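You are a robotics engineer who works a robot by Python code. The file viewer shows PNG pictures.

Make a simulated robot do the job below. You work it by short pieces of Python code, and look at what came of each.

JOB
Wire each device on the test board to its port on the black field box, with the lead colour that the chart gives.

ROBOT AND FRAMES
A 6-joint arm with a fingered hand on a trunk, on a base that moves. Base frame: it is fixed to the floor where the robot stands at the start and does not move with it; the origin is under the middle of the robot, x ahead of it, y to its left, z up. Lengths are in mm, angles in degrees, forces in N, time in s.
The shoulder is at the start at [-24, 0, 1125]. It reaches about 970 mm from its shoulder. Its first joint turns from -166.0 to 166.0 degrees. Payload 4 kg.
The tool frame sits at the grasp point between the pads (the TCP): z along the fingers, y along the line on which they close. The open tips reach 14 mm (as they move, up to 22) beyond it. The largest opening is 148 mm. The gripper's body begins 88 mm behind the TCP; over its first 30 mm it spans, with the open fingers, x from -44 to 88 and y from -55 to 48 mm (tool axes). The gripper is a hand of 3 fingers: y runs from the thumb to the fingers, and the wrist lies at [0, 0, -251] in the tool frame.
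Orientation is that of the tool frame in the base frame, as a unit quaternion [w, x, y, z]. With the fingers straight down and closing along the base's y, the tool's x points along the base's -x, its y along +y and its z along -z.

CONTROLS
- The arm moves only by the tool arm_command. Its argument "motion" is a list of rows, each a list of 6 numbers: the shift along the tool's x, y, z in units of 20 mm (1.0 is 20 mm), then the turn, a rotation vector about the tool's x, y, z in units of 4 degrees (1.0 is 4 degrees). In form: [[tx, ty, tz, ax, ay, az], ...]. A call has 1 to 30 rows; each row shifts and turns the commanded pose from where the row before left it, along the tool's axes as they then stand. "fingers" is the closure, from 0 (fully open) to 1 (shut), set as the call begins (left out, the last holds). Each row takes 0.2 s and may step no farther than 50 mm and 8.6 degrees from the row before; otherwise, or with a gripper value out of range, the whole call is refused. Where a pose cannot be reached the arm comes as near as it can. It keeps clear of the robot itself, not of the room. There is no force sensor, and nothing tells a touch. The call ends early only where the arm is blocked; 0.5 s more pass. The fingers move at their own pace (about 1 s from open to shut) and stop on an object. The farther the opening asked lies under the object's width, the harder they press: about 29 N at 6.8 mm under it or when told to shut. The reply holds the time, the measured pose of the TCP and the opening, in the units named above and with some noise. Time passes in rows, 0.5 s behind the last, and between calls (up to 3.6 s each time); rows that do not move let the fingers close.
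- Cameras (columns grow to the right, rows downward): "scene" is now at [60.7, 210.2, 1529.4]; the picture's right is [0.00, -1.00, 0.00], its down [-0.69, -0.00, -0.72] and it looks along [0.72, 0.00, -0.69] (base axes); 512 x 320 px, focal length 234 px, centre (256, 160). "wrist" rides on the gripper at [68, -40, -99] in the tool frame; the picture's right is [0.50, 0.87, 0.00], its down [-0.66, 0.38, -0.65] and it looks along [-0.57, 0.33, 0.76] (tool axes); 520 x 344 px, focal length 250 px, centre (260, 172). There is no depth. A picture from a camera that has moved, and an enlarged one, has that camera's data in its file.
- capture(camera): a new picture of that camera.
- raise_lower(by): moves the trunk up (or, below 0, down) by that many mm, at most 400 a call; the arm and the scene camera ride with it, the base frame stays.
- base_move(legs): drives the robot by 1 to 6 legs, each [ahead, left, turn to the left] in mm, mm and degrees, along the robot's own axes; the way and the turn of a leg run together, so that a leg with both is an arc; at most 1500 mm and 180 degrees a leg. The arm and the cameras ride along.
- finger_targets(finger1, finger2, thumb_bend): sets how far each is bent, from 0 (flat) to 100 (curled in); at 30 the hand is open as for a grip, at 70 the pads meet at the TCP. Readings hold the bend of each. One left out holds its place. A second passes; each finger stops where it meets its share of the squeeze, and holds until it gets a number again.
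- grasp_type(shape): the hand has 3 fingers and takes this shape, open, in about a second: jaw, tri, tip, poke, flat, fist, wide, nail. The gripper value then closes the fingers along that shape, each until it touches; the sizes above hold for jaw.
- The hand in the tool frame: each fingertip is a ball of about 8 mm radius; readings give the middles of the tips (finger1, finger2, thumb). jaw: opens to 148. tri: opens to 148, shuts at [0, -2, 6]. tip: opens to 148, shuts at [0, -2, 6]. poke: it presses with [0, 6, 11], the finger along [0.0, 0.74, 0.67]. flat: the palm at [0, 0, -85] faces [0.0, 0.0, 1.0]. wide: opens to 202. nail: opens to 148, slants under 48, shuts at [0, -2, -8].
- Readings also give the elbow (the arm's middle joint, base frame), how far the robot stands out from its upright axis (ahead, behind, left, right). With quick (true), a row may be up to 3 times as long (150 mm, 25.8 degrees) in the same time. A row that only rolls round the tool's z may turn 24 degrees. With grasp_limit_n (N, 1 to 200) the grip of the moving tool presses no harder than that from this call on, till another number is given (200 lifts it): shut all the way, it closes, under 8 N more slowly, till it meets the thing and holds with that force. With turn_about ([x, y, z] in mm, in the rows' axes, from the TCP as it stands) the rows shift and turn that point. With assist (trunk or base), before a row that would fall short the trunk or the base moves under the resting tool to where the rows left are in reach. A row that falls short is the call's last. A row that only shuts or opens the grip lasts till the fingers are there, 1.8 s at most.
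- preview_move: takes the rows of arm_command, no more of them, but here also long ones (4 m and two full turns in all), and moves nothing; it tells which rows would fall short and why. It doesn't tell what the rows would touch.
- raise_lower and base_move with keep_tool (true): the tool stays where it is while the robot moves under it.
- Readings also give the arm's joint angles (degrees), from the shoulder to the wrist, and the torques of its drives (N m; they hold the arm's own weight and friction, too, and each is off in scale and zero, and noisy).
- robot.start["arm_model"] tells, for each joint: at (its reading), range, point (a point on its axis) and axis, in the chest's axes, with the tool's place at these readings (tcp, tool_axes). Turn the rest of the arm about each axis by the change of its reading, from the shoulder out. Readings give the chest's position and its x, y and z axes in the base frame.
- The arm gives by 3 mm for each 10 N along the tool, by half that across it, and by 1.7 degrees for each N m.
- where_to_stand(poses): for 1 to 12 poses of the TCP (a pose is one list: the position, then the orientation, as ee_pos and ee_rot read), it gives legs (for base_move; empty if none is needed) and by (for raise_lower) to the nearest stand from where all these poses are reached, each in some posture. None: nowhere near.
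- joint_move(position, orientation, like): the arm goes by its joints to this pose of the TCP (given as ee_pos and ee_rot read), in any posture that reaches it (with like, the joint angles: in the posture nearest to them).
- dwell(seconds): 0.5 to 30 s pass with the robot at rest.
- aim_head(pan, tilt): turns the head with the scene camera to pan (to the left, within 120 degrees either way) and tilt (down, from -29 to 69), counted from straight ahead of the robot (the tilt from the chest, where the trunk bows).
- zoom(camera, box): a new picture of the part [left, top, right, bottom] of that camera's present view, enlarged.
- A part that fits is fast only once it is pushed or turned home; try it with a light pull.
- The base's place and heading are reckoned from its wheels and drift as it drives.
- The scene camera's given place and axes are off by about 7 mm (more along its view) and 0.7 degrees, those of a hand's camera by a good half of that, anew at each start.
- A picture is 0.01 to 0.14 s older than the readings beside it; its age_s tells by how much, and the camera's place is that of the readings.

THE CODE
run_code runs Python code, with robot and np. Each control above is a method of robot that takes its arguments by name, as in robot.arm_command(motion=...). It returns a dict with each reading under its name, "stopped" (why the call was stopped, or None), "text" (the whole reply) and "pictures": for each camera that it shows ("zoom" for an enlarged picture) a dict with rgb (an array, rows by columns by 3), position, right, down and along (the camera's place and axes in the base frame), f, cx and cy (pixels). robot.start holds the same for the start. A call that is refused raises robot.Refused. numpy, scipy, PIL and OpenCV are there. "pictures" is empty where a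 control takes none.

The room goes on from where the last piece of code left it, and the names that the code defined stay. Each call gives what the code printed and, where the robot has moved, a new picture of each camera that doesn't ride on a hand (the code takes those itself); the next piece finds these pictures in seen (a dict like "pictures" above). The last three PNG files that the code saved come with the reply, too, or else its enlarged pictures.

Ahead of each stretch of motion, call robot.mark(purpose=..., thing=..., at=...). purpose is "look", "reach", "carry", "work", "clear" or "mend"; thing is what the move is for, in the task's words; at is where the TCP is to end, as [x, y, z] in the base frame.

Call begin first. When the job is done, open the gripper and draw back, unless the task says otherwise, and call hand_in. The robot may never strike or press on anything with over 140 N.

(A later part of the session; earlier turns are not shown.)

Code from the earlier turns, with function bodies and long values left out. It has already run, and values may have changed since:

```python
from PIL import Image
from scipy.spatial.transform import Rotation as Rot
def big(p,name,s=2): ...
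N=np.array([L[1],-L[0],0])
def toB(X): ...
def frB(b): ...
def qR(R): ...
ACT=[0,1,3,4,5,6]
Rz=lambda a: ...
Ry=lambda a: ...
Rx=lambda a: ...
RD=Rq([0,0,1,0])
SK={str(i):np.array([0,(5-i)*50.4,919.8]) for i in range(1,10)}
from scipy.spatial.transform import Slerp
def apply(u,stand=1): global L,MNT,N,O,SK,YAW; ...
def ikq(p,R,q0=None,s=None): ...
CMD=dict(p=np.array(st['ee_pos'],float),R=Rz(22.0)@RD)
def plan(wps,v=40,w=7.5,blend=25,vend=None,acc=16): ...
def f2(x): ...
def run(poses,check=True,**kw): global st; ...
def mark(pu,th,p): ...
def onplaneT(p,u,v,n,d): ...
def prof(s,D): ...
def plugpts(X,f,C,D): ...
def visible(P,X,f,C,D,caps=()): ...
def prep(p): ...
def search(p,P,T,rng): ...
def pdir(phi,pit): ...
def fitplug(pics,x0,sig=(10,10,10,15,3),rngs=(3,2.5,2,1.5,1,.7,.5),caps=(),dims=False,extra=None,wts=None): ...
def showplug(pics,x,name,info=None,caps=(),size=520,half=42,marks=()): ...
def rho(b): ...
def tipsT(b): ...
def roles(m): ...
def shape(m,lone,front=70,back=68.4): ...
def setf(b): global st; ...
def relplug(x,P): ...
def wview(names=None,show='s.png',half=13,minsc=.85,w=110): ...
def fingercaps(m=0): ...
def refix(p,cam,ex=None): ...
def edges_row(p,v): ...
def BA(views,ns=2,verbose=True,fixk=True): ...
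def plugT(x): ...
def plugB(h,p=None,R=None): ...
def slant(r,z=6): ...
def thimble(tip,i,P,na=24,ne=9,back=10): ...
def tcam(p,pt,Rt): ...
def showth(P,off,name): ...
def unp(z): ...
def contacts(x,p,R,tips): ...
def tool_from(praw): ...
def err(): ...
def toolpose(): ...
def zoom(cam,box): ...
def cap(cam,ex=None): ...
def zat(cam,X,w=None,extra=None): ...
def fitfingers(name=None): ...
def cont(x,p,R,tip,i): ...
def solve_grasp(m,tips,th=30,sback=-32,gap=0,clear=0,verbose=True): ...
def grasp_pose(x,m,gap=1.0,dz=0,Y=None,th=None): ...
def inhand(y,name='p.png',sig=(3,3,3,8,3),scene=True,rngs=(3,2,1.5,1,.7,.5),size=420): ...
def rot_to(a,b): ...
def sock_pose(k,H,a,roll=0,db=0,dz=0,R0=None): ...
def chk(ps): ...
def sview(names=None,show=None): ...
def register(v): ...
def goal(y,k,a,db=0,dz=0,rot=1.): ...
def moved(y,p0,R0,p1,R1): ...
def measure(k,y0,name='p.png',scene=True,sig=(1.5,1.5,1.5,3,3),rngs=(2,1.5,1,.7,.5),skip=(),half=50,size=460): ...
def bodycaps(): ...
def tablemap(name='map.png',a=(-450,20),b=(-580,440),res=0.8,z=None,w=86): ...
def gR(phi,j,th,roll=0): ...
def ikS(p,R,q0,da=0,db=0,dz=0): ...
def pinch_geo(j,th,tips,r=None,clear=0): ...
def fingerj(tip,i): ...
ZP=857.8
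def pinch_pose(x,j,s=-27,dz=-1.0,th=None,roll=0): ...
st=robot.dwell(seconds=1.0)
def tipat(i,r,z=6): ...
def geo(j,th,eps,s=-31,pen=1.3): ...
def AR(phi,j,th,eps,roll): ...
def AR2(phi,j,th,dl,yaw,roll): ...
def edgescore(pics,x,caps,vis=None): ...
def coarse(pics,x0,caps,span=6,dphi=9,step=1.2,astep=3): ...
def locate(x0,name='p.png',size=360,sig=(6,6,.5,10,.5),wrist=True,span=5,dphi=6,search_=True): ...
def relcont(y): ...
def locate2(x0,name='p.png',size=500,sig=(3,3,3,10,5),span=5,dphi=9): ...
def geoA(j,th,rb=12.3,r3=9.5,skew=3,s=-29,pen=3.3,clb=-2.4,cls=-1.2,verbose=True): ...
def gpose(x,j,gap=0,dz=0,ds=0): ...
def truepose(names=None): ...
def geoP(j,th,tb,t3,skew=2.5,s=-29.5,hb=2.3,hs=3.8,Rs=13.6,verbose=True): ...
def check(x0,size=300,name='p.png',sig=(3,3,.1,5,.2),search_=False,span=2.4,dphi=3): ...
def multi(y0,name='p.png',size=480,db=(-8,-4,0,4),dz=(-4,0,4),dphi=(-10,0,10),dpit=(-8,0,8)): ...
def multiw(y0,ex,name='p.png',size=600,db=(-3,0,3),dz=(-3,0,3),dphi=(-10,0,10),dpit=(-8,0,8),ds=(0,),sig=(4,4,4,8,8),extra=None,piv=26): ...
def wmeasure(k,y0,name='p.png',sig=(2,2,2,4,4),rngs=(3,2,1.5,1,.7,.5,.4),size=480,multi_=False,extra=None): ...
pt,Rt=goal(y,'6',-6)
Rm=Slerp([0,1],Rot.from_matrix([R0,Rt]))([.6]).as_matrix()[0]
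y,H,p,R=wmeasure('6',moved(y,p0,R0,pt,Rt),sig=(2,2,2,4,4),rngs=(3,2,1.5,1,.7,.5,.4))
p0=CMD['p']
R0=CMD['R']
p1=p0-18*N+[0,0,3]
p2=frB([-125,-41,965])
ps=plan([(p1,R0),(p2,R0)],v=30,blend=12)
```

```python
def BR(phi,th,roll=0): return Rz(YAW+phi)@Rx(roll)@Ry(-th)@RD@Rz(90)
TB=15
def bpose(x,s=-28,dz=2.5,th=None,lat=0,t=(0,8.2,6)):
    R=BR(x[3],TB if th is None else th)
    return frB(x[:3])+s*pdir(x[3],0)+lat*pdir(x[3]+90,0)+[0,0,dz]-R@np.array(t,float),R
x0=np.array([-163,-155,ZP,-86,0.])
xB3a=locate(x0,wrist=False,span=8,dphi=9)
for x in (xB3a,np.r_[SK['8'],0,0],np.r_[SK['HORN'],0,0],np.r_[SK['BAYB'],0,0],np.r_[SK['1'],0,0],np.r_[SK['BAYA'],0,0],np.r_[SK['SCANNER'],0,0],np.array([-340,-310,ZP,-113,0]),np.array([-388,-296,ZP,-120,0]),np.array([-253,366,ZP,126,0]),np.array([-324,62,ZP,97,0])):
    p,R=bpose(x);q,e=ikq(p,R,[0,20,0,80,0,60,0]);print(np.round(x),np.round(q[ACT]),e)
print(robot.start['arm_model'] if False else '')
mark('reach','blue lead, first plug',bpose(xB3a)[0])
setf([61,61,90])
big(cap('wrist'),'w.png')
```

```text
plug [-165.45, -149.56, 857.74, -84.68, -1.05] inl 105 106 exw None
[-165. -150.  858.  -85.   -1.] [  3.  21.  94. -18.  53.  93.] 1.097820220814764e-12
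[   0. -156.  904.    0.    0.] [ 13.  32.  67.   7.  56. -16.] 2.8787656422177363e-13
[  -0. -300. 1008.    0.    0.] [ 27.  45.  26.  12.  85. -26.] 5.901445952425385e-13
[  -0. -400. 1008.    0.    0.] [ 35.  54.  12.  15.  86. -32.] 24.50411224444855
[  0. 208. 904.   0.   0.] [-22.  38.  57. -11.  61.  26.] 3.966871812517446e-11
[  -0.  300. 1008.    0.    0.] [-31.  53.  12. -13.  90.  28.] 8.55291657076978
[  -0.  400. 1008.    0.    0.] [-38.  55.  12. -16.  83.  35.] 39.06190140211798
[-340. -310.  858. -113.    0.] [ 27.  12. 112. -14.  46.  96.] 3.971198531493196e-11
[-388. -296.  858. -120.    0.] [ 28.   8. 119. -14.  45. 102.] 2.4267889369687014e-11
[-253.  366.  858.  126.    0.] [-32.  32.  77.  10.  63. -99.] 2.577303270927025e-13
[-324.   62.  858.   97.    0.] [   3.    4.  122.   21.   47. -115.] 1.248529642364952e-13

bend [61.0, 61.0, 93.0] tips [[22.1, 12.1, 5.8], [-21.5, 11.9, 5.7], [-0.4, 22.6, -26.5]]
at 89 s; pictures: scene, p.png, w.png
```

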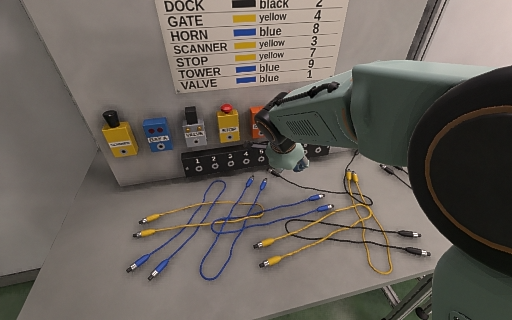

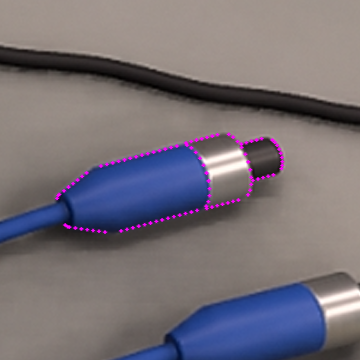

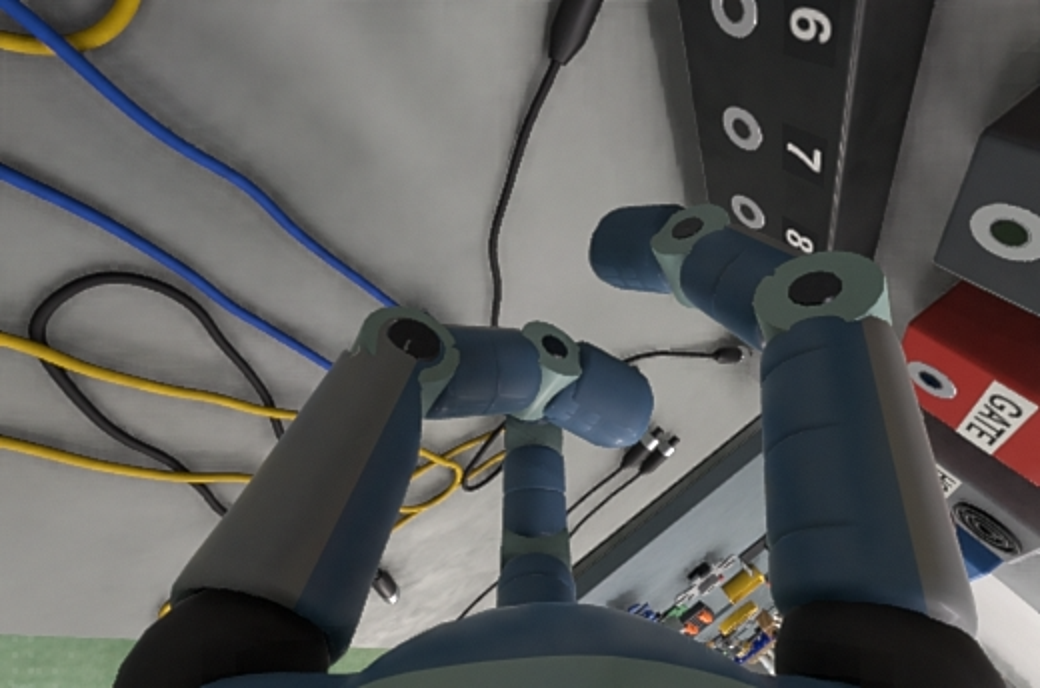

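```python
TB=10
pg,Rg=bpose(xB3a)
mark('reach','blue lead, first plug',pg)
setf([63,63,100])
pa=pg+[0,0,22]
ps=plan([(frB([-150,-90,945]),Slerp([0,1],Rot.from_matrix([CMD['R'],Rg]))(.55).as_matrix()),(pa+[0,0,18],Rg),(pa,Rg)],v=35,blend=25);chk(ps);run(ps)
print(st['bend'],st['fingertips'])
big(cap('wrist'),'w.png')
x=locate(xB3a,search_=False,sig=(3,3,.1,5,.2))
```

```text
bend [63.0, 63.0, 100.0] tips [[17.8, 10.1, 5.6], [-17.3, 9.6, 5.8], [0.1, 28.8, -38.1]] 
q min [-6, 9, 91, -29, 41, 82, 0] max [5, 20, 99, -10, 57, 85, 0]
t 92.3 rows 8 at [-170.1, -112.92, 887.5] err [-0.12, -0.79, 1.05] [0.22, 0.13, -0.25] q [5, 20, 91, -10, 56, 85]
[63.0, 63.0, 100.0] [[17.8, 10.1, 5.6], [-17.3, 9.6, 5.8], [0.1, 28.8, -38.1]]
plug [-165.71, -149.48, 857.76, -85.33, -0.71] inl 89 90 exw None
at 92 s; pictures: scene, w.png, p.png
```

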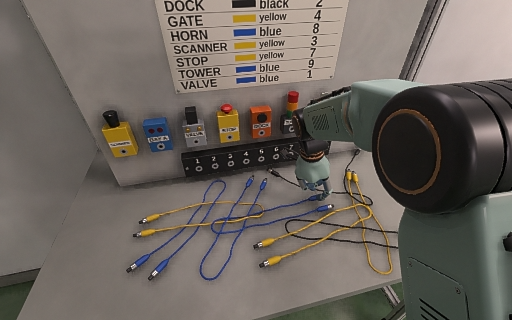

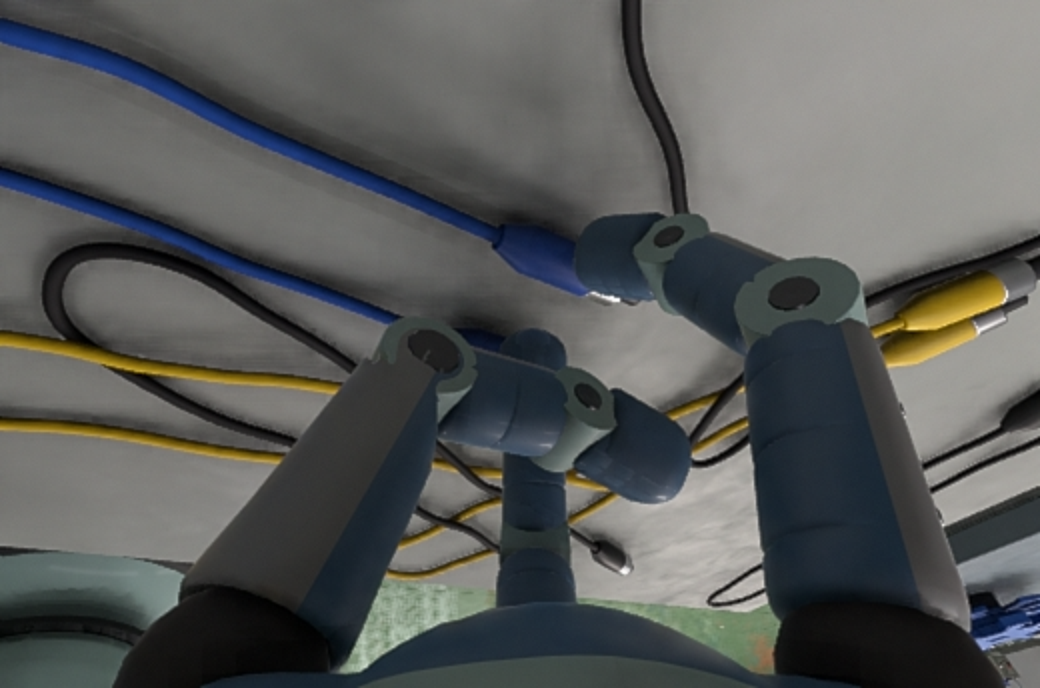

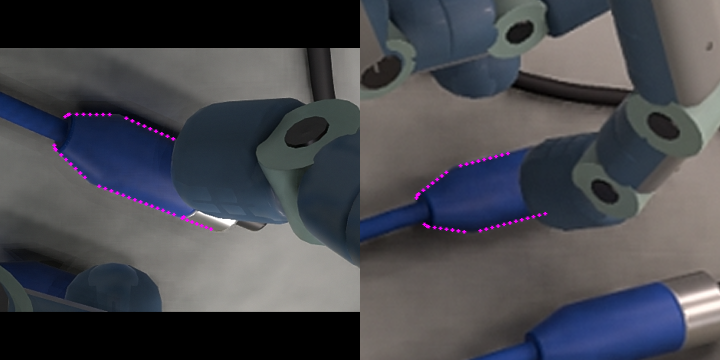

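```python
xB3a=x
pg,Rg=bpose(x,dz=1.7)
ps=plan([(pg,Rg)],v=12);run(ps)
print(st['joint torques'])
x,p,R=check(x,size=480)
```

```text
t 93.3 rows 3 at [-168.09, -112.22, 863.8] err [1.3, -0.35, 0.43] [0.12, -0.02, -0.13] q [5, 21, 92, -11, 54, 87]
[0.19, -19.22, -1.04, -7.21, -0.19, -0.04, 0.13]
plug [-165.29, -149.41, 856.78, -85.92, -0.68] inl 106 112 exw None
[] hand-cmd [1.3, -0.35, 0.43] balls [[-26.2, 19.2, 3.3], [-26.0, -17.7, 3.2], [-15.4, 0.7, 49.9]] d [19.4 18.  49.9] read [[17.8, 10.1, 5.6], [-17.3, 9.6, 5.8], [0.1, 28.8, -38.1]]
at 93 s; pictures: scene, p.png
```

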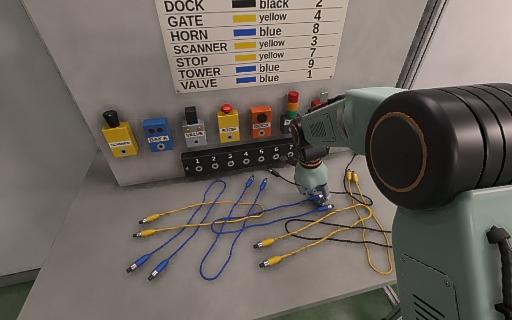

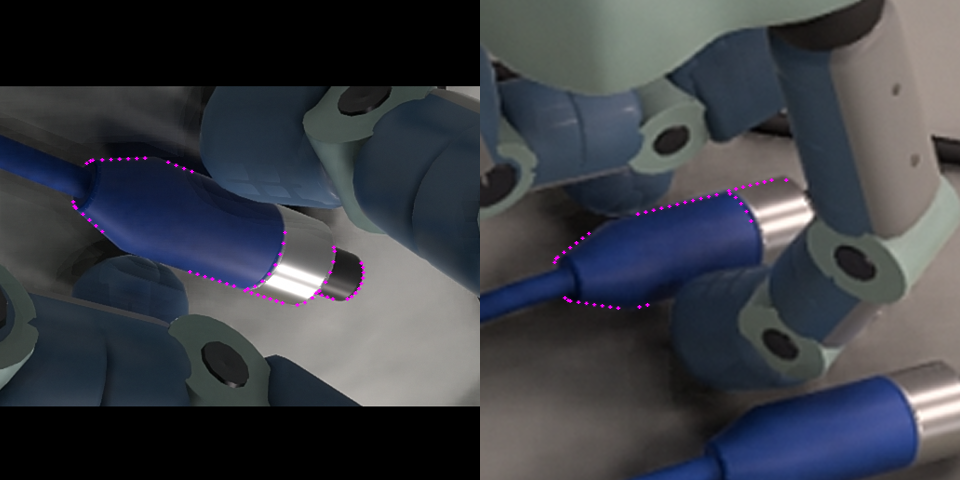

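```python
run([(CMD['p']+[0,0,-1.0],CMD['R'])])
print(st['joint torques'],st['fingertips'])
setf([68,68,None])
print(st['joint torques'])
x,p,R=check(x,size=480,sig=(3,3,1,5,3))
```

```text
t 93.8 rows 1 at [-169.85, -112.59, 863.6] err [-0.78, -0.63, 1.13] [0.06, -0.04, -0.12] q [5, 21, 92, -11, 53, 87]
[0.08, -17.26, -0.98, -6.74, -0.06, 0.1, 0.11] [[17.8, 10.1, 5.6], [-17.3, 9.6, 5.8], [0.1, 28.8, -38.1]]
bend [65.0, 64.0, 100.0] tips [[14.0, 7.9, 8.1], [-15.2, 8.9, 8.4], [0.1, 28.8, -38.1]] 
[-0.35, -13.23, -0.97, -4.68, 0.41, -0.33, 0.1]
plug [-165.72, -148.87, 857.0, -84.58, -0.78] inl 88 96 exw None
[] hand-cmd [0.76, 0.34, 3.82] balls [[-27.4, 15.7, 2.7], [-27.4, -15.3, 2.5], [-15.8, 1.0, 52.1]] d [15.9 15.5 52.1] read [[14.0, 7.9, 8.1], [-15.2, 8.9, 8.4], [0.1, 28.8, -38.1]]
at 96 s; pictures: scene, p.png
```

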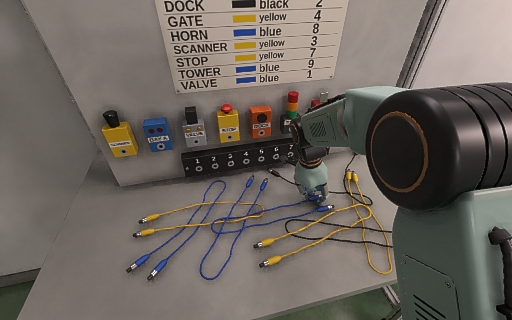

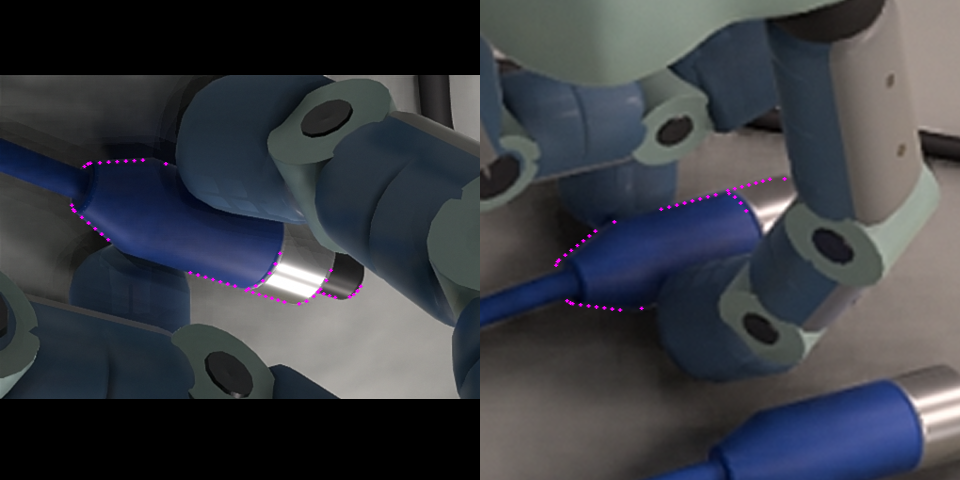

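```python
run([(CMD['p']+[0,0,1.],CMD['R']),(CMD['p']+[0,0,2.],CMD['R'])])
print(st['joint torques'],st['bend'],st['fingertips'])
x,p,R=check(x,size=480,sig=(3,3,1,5,3))
```

```text
t 96.1 rows 2 at [-168.93, -112.42, 865.8] err [0.86, -0.44, 1.5] [0.02, -0.05, -0.05] q [5, 21, 92, -11, 54, 87]
[0.29, -16.17, -0.89, -5.75, 0.26, 0.01, 0.07] [64.0, 64.0, 100.0] [[15.2, 7.9, 8.1], [-16.7, 7.7, 7.7], [0.1, 28.8, -38.1]]
plug [-165.21, -149.19, 856.83, -84.81, -0.71] inl 96 104 exw None
[] hand-cmd [0.86, -0.44, 1.5] balls [[-27.1, 15.9, 2.6], [-27.5, -16.0, 2.7], [-15.2, 0.5, 51.9]] d [16.1 16.3 51.9] read [[15.2, 7.9, 8.1], [-16.7, 7.7, 7.7], [0.1, 28.8, -38.1]]
at 96 s; pictures: scene, p.png
```

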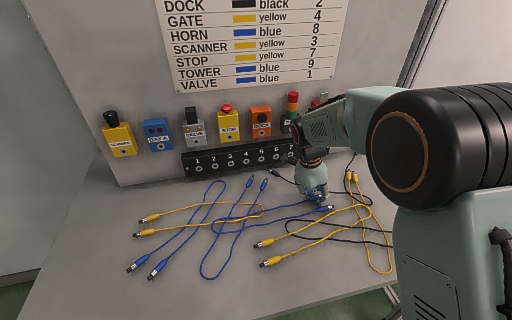

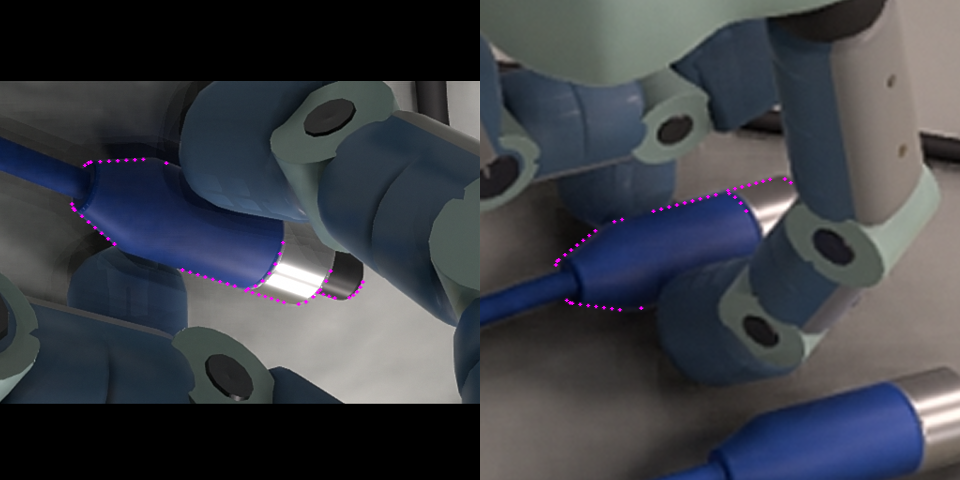

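```python
run([(CMD['p']+[0,0,1.5],CMD['R'])])
print(st['joint torques'],st['bend'],st['fingertips'])
setf([68,68,None])
print(st['joint torques'])
x,p,R=check(x,size=480,sig=(3,3,1,5,3))
```

```text
t 97.0 rows 1 at [-169.89, -111.6, 867.5] err [-0.41, -0.13, 1.93] [0.04, 0.05, -0.16] q [5, 21, 92, -11, 54, 87]
[0.48, -18.15, -0.89, -6.44, 0.0, 0.07, 0.08] [64.0, 63.0, 100.0] [[16.4, 8.4, 8.6], [-17.8, 6.7, 9.6], [0.1, 28.8, -38.1]]
bend [70.0, 63.0, 100.0] tips [[7.4, 5.5, 5.4], [-18.2, 8.0, 8.1], [0.1, 28.8, -38.1]] 
[0.5, -18.76, -0.82, -7.22, -0.23, 0.08, 0.09]
plug [-164.54, -148.73, 855.29, -81.07, -2.63] inl 58 60 exw None
[] hand-cmd [0.49, -0.18, 0.14] balls [[-31.0, 9.3, 5.0], [-29.0, -17.4, 3.1], [-16.9, 0.4, 53.1]] d [10.6 17.7 53.1] read [[7.4, 5.5, 5.4], [-18.2, 8.0, 8.1], [0.1, 28.8, -38.1]]
at 99 s; pictures: scene, p.png
```

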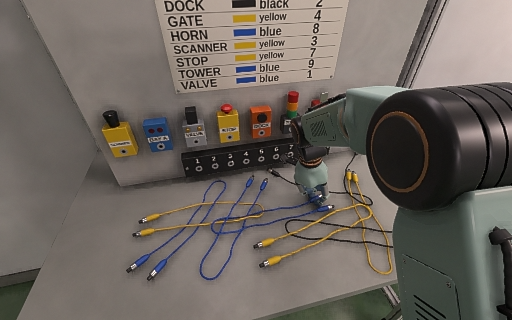

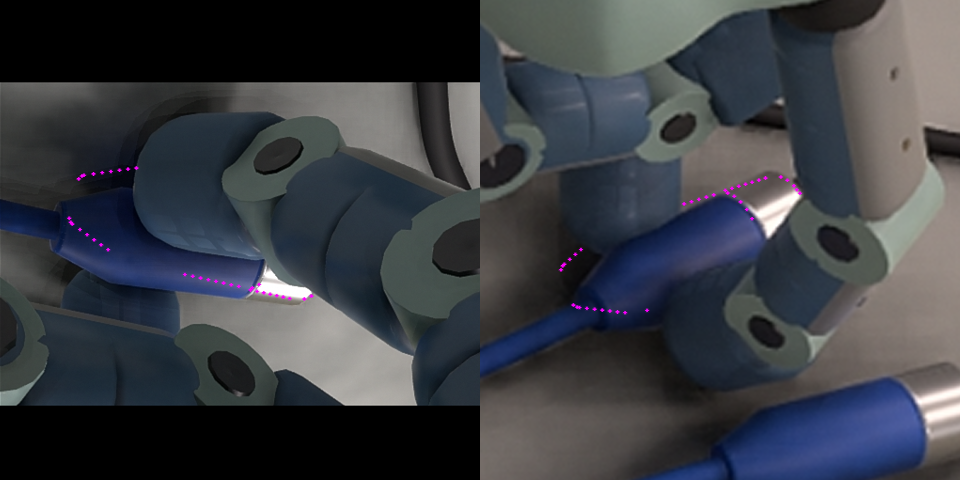

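```python
x0=np.array([-164,-149,857,-72,-0.7])
x,p,R=check(x0,size=480,sig=(3,3,.7,8,2),search_=True,span=4.8,dphi=6)
```

```text
plug [-164.7, -147.77, 857.16, -73.73, -0.16] inl 72 73 exw None
[] hand-cmd [0.49, -0.18, 0.14] balls [[-28.4, 13.0, 4.5], [-29.9, -13.7, 2.5], [-13.5, 2.1, 51.9]] d [13.8 13.9 51.9] read [[7.4, 5.5, 5.4], [-18.2, 8.0, 8.1], [0.1, 28.8, -38.1]]
at 99 s; pictures: p.png
```

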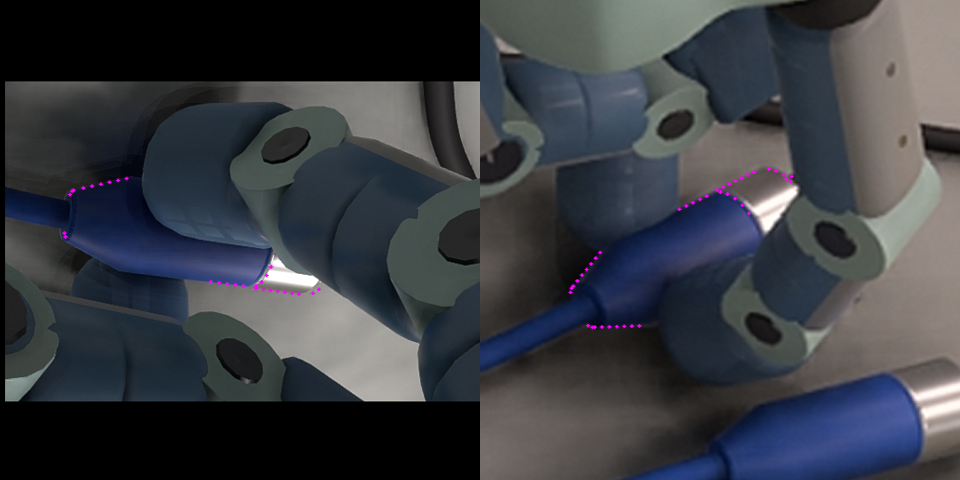

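```python
mark('mend','blue lead, first plug',CMD['p'])
setf([63,63,None])
x,p,R=check(x,size=480,sig=(3,3,.7,8,2),search_=True,span=2.4,dphi=6)
x[2]=857.1
pg,Rg=bpose(x,dz=3.3)
print(toB(pg)-toB(CMD['p']))
```

```text
bend [63.0, 63.0, 100.0] tips [[17.7, 9.7, 5.4], [-18.6, 10.7, 5.7], [0.1, 28.8, -38.1]] 
plug [-164.63, -150.01, 856.17, -85.44, -2.68] inl 86 99 exw None
[] hand-cmd [0.43, -0.34, -0.0] balls [[-27.1, 18.5, 5.3], [-26.4, -19.5, 5.1], [-18.0, -0.6, 52.0]] d [19.2 20.1 52. ] read [[17.7, 9.7, 5.4], [-18.6, 10.7, 5.7], [0.1, 28.8, -38.1]]
[ 1.2 -0.5 -1.6]
at 101 s; pictures: scene, p.png
```

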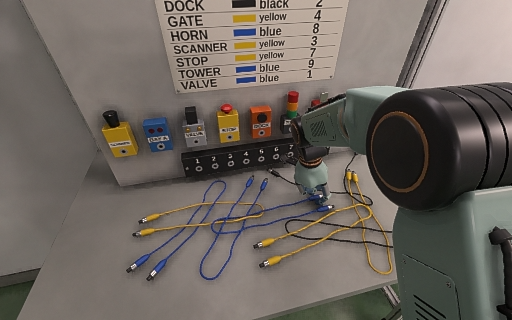

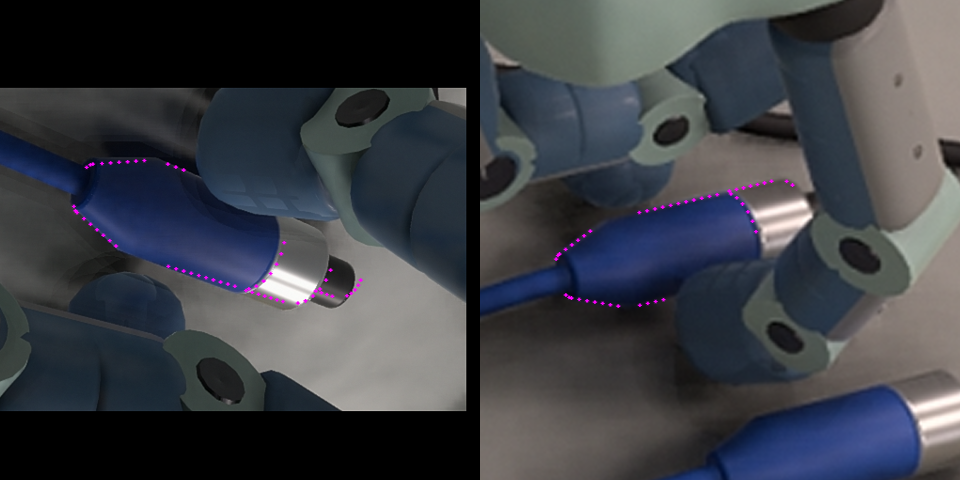

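```python
x=locate(np.array([-165.6,-149.6,857,-88,-0.5]),search_=False,sig=(3,3,.5,5,.5))
pg,Rg=bpose(np.r_[x[:2],857.1,x[3:]],dz=2.55,s=-28.5)
print(toB(pg)-toB(CMD['p']))
run([(pg,Rg)],grasp_limit_n=12)
print(st['joint torques'],st['fingertips'])
x,p,R=check(x,size=480,sig=(3,3,.7,8,1))
```

```text
plug [-165.97, -149.23, 857.19, -88.06, -0.95] inl 108 112 exw None
[ 1.5  0.8 -2.3]
t 101.2 rows 1 at [-167.34, -110.91, 864.9] err [0.19, 0.06, 0.83] [0.03, 0.1, 0.07] q [5, 22, 92, -11, 54, 89]
[-0.14, -18.68, -0.95, -7.52, -0.22, 0.05, 0.1] [[17.7, 9.7, 5.4], [-18.6, 10.7, 5.7], [0.1, 28.8, -38.1]]
plug [-166.57, -149.58, 857.83, -88.1, -0.74] inl 103 108 exw None
[] hand-cmd [0.19, 0.06, 0.83] balls [[-27.5, 19.8, 3.1], [-26.7, -18.0, 2.8], [-16.9, 1.0, 49.4]] d [20.  18.2 49.4] read [[17.7, 9.7, 5.4], [-18.6, 10.7, 5.7], [0.1, 28.8, -38.1]]
at 101 s; pictures: scene, p.png
```

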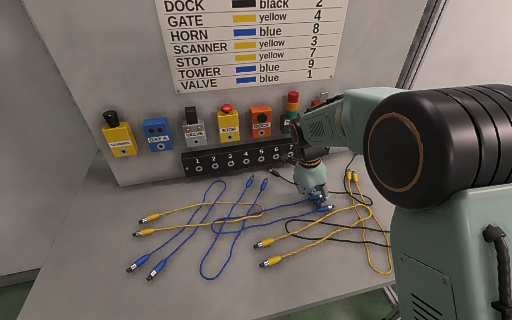

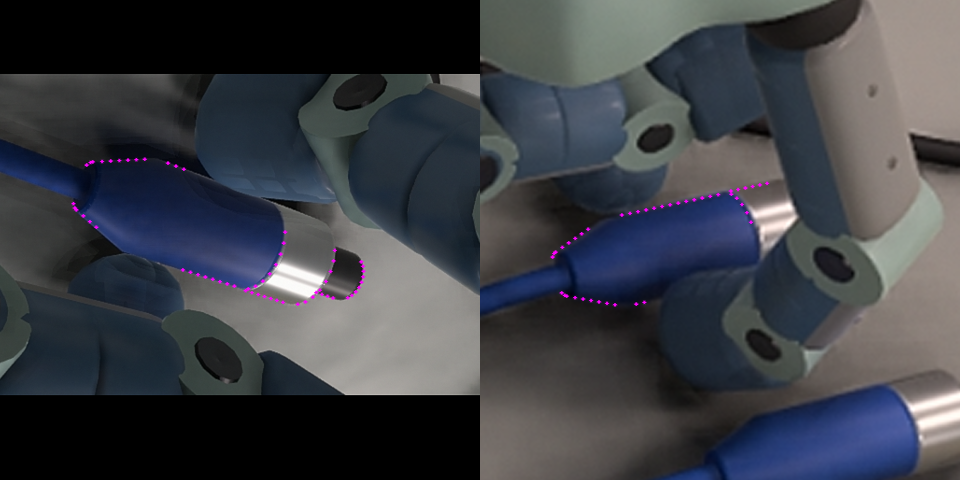

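```python
run([(CMD['p']+[0,0,1.2]-0.5*pdir(x[3]+90,0),CMD['R'])])
x,p,R=check(x,size=480,sig=(3,3,.7,8,1))
setf([70,70,None])
print(st['joint torques'])
x,p,R=check(x,size=480,sig=(3,3,.7,8,2),search_=True)
```

```text
t 101.7 rows 1 at [-167.09, -111.87, 865.3] err [1.39, -0.56, 0.28] [0.12, 0.13, 0.15] q [5, 22, 92, -11, 54, 89]
plug [-165.73, -149.59, 856.99, -87.86, -0.67] inl 108 113 exw None
[] hand-cmd [1.39, -0.56, 0.28] balls [[-26.8, 19.7, 4.6], [-26.2, -18.0, 4.3], [-16.1, 0.9, 50.9]] d [20.3 18.5 50.9] read [[17.7, 9.7, 5.4], [-18.6, 10.7, 5.7], [0.1, 28.8, -38.1]]
bend [65.0, 65.0, 100.0] tips [[11.7, 6.5, 7.9], [-14.0, 8.3, 8.1], [0.1, 28.8, -38.1]] 
[-0.48, -16.74, -0.82, -6.13, 0.13, 0.05, 0.1]
plug [-165.15, -149.15, 856.53, -87.0, -0.59] inl 81 85 exw None
[] hand-cmd [1.37, -0.72, 1.42] balls [[-28.6, 14.4, 3.3], [-28.4, -13.9, 3.2], [-15.5, 0.4, 52.6]] d [14.8 14.3 52.6] read [[11.7, 6.5, 7.9], [-14.0, 8.3, 8.1], [0.1, 28.8, -38.1]]
at 103 s; pictures: scene, p.png
```

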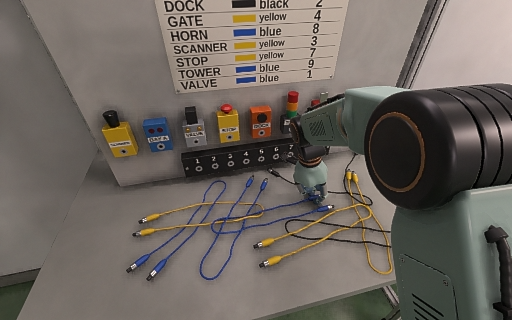

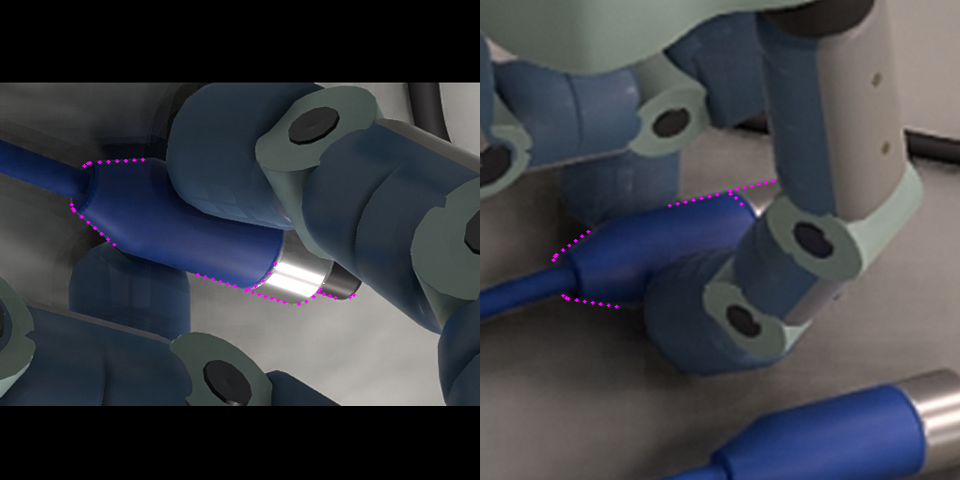

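```python
H=plugT(x)
mark('carry','blue lead, first plug to port 8',bpose(np.r_[SK['8'],0,0])[0])
p0=CMD['p'];R0=CMD['R']
run([(p0+[0,0,d],R0) for d in (2,6,13,20)])
print(st['joint torques'],st['bend'],st['fingertips'])
x0=plugB(H);print(x0)
x,p,R=check(x0,size=480,sig=(3,3,3,8,8),search_=False)
```

```text
t 104.2 rows 4 at [-167.47, -110.42, 884.7] err [0.29, 0.05, 0.04] [0.19, 0.0, 0.14] q [5, 20, 90, -10, 57, 89]
[0.38, -18.21, -0.9, -7.84, -0.12, -0.04, 0.05] [65.0, 64.0, 100.0] [[12.9, 5.5, 9.8], [-14.0, 6.2, 9.1], [0.1, 28.8, -38.1]]
[-166.2 -148.4  875.1  -86.9   -0.7]
plug [-166.28, -146.96, 873.59, -86.37, 0.39] inl 77 83 exw None
[] hand-cmd [0.29, 0.05, 0.04] balls [[-27.8, 14.0, 3.2], [-28.3, -14.2, 4.0], [-13.1, 0.6, 54.3]] d [14.3 14.7 54.3] read [[12.9, 5.5, 9.8], [-14.0, 6.2, 9.1], [0.1, 28.8, -38.1]]
at 106 s; pictures: scene, p.png
```

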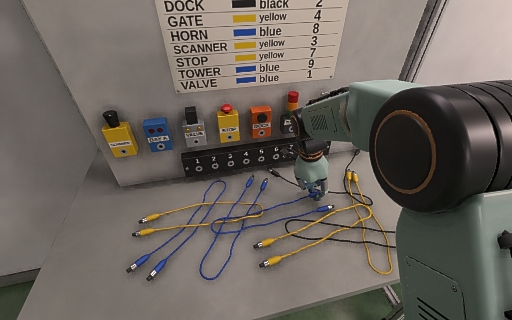

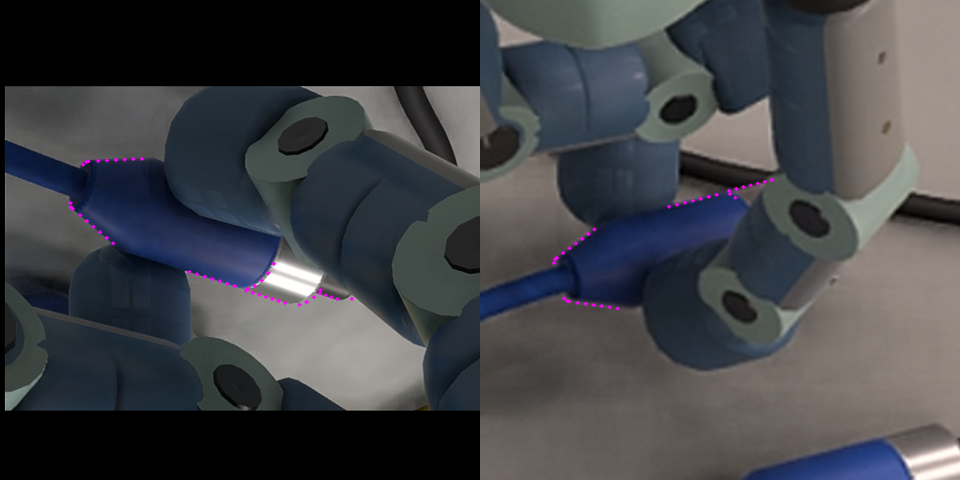

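```python
H=plugT(x);print(f2(H[0]),f2(H[1]))
p1,R1=sock_pose('8',H,-18)
p0=CMD['p'];R0=CMD['R']
ps=plan([(p0+[0,0,18]+10*N,Slerp([0,1],Rot.from_matrix([R0,R1]))(.15).as_matrix()),(p1-25*N,R1),(p1,R1)],v=25,w=6,blend=20);chk(ps);run(ps)
print(st['joint torques'],st['bend'],st['fingertips'])
big(cap('wrist'),'w.png')
y=measure('8',plugB(H),sig=(3,3,3,6,6),rngs=(3,2,1.5,1,.7,.5))
```

```text
[-0.12, 32.84, 17.64] [0.03, 0.99, 0.16]
q min [5, 19, 63, -11, 55, -13, 0] max [13, 33, 90, 5, 64, 86, 0]
t 109.4 rows 17 at [-53.4, -156.17, 916.8] err [0.23, -0.82, 0.79] [-0.05, 0.06, -0.19] q [13, 33, 63, 5, 64, -13]
[0.66, -23.22, -1.02, -8.07, 0.03, -0.17, 0.11] [69.0, 68.0, 100.0] [[6.8, 3.7, 7.4], [-9.5, 4.8, 7.5], [0.0, 26.9, -43.0]]
seen ['7'] 13 exw [0.43, 0.34, -0.11, -0.0, 0.01, 0.0] | plug-socket [-18.66, -2.41, -6.56] ang [-6.74, -18.05] nose [-8.27, -3.64, -9.97] pts [4, 9] inl 16 18 sd [1.97, 1.55, 1.91, 2.36, 1.94]
at 110 s; pictures: scene, w.png, p.png
```

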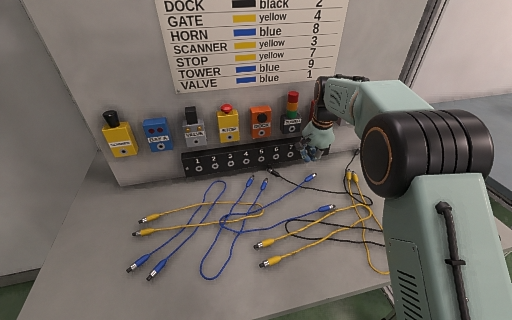

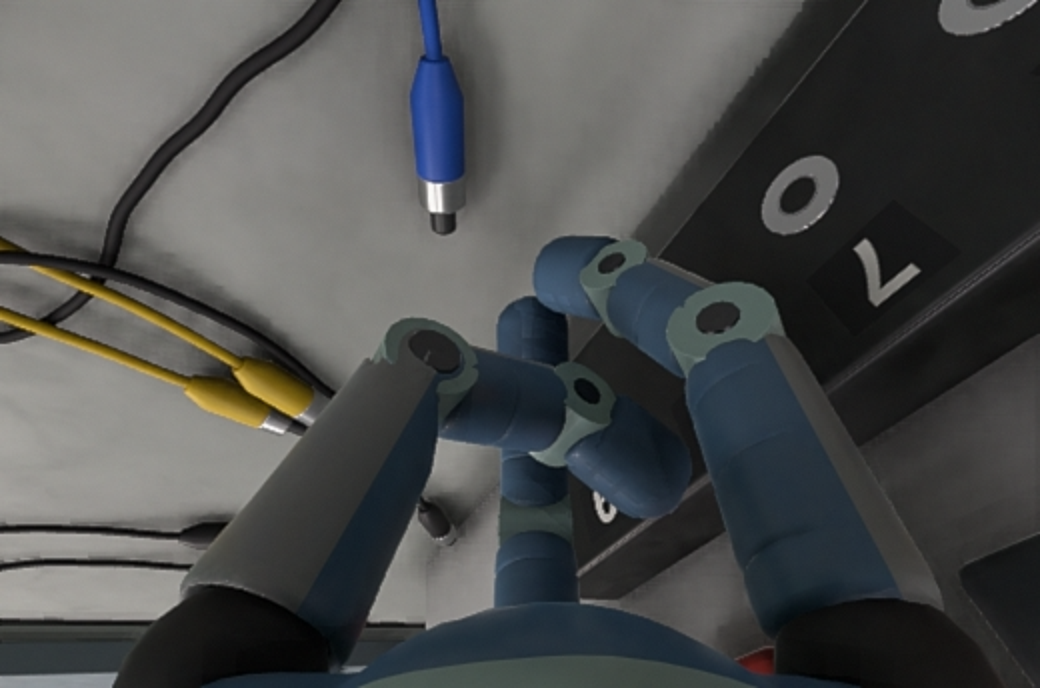

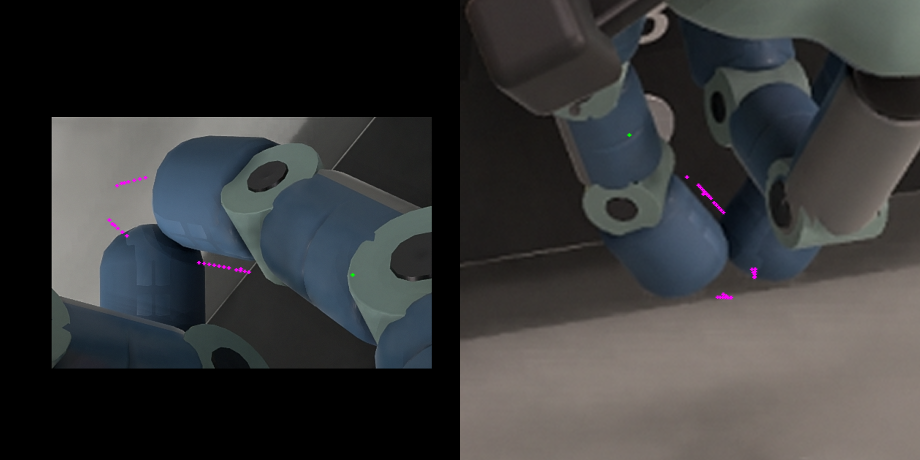

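```python
x0=np.array([-75,-125,ZP,-58,0.])
pg,Rg=bpose(x0)
mark('mend','blue lead, fallen plug',pg)
ps=plan([(CMD['p']-25*N+[0,0,5],CMD['R']),(pg+[0,0,62],Rg)],v=30,blend=15);chk(ps);run(ps)
st=robot.grasp_type(shape='nail');print(st['bend'],st['fingertips'],st['width'])
run([(CMD['p'],CMD['R'])],fingers=0.83,grasp_limit_n=200);print(st['bend'],st['fingertips'],st['width'])
big(cap('wrist'),'w.png')
tablemap('map.png',a=(-260,20),b=(-300,100),res=0.4)
big(zat('scene',CMD['p']+[0,0,10],70),'s.png',2)
```

```text
q min [4, 25, 66, -8, 59, -13, 0] max [13, 31, 74, 5, 64, 58, 0]
t 112.8 rows 10 at [-93.5, -92.47, 927.1] err [0.95, 0.58, 0.8] [-0.09, 0.01, -0.1] q [3, 26, 74, -8, 63, 58]
[32.0, 33.0, 33.0] [[67.3, 38.8, 8.5], [-66.1, 38.4, 8.2], [0.1, -72.8, 7.3]] 140.8
t 116.7 rows 1 at [-93.39, -92.73, 927.0] err [1.04, 0.35, 0.73] [-0.07, 0.01, -0.01] q [3, 26, 74, -8, 63, 58]
[71.0, 71.0, 56.0] [[14.8, 9.1, -8.6], [-14.6, 9.1, -9.1], [0.4, -20.1, -8.5]] 24.8
at 117 s; pictures: scene, w.png, map.png, s.png
```

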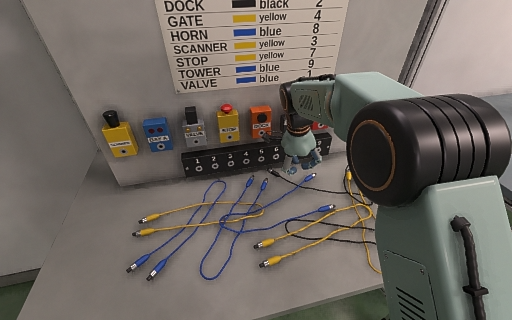

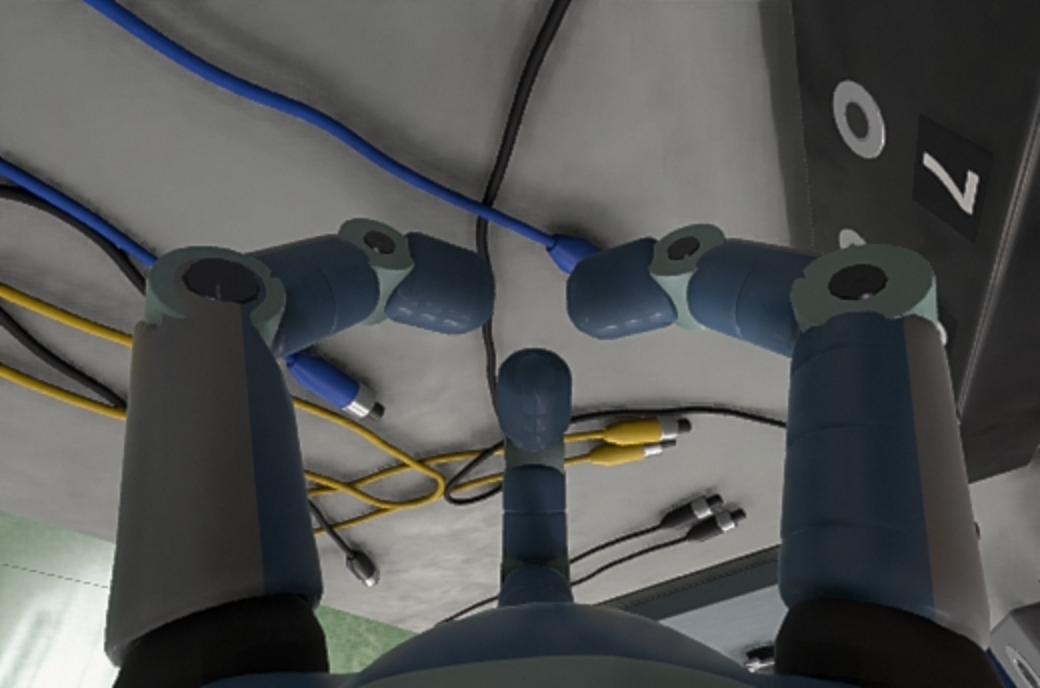

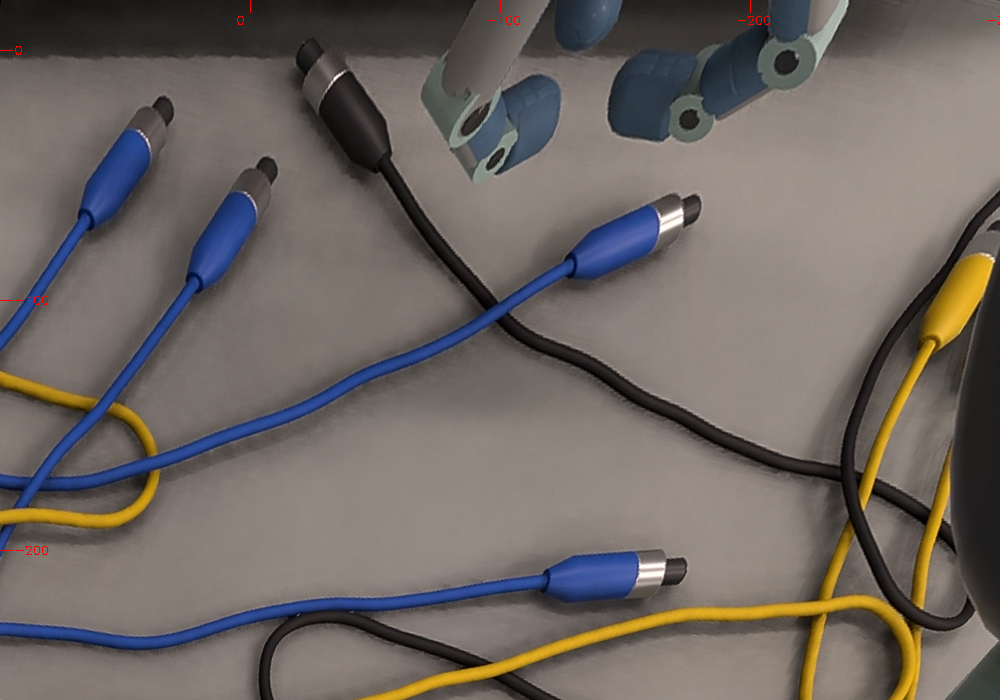

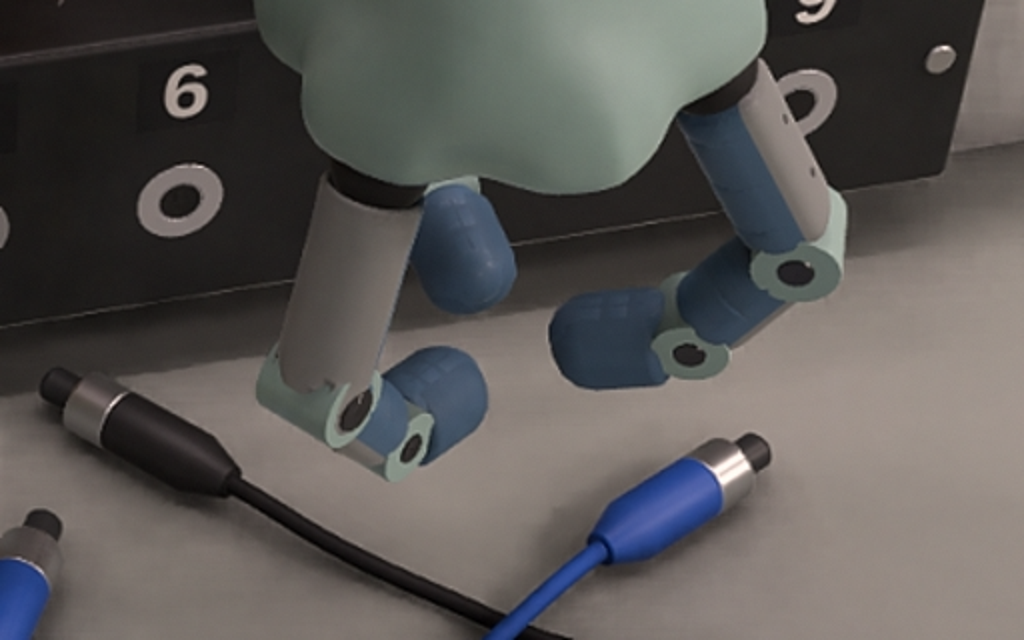

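```python
run([(CMD['p'],CMD['R'])],fingers=0.76);print(st['bend'],st['fingertips'],st['width'])
setf([None,None,100])
w1=cap('wrist');s1=zat('scene',CMD['p']+[0,0,10],70)
setf([100,100,None])
w2=cap('wrist');s2=zat('scene',CMD['p']+[0,0,10],70)
Image.fromarray(np.hstack([np.asarray(w1['rgb']),np.asarray(w2['rgb'])]).astype('uint8')).resize((1560,516),Image.BICUBIC).save('w.png')
Image.fromarray(np.hstack([np.asarray(s1['rgb']),np.asarray(s2['rgb'])]).astype('uint8')).resize((1536,480),Image.BICUBIC).save('s.png')
```

```text
t 117.5 rows 1 at [-93.48, -92.69, 927.0] err [0.98, 0.37, 0.73] [-0.07, 0.01, -0.01] q [3, 26, 74, -8, 63, 58]
[65.0, 65.0, 53.0] [[21.9, 13.2, -8.8], [-21.8, 11.7, -8.1], [-0.1, -25.6, -7.8]] 33.6
bend [65.0, 65.0, 100.0] tips [[21.9, 13.2, -8.8], [-21.8, 11.7, -8.1], [-0.3, 26.7, -39.7]] 
bend [79.0, 79.0, 100.0] tips [[6.4, -3.0, -18.1], [-5.5, -3.3, -19.0], [-0.1, 28.3, -39.6]]
at 120 s; pictures: scene, w.png, s.png
```

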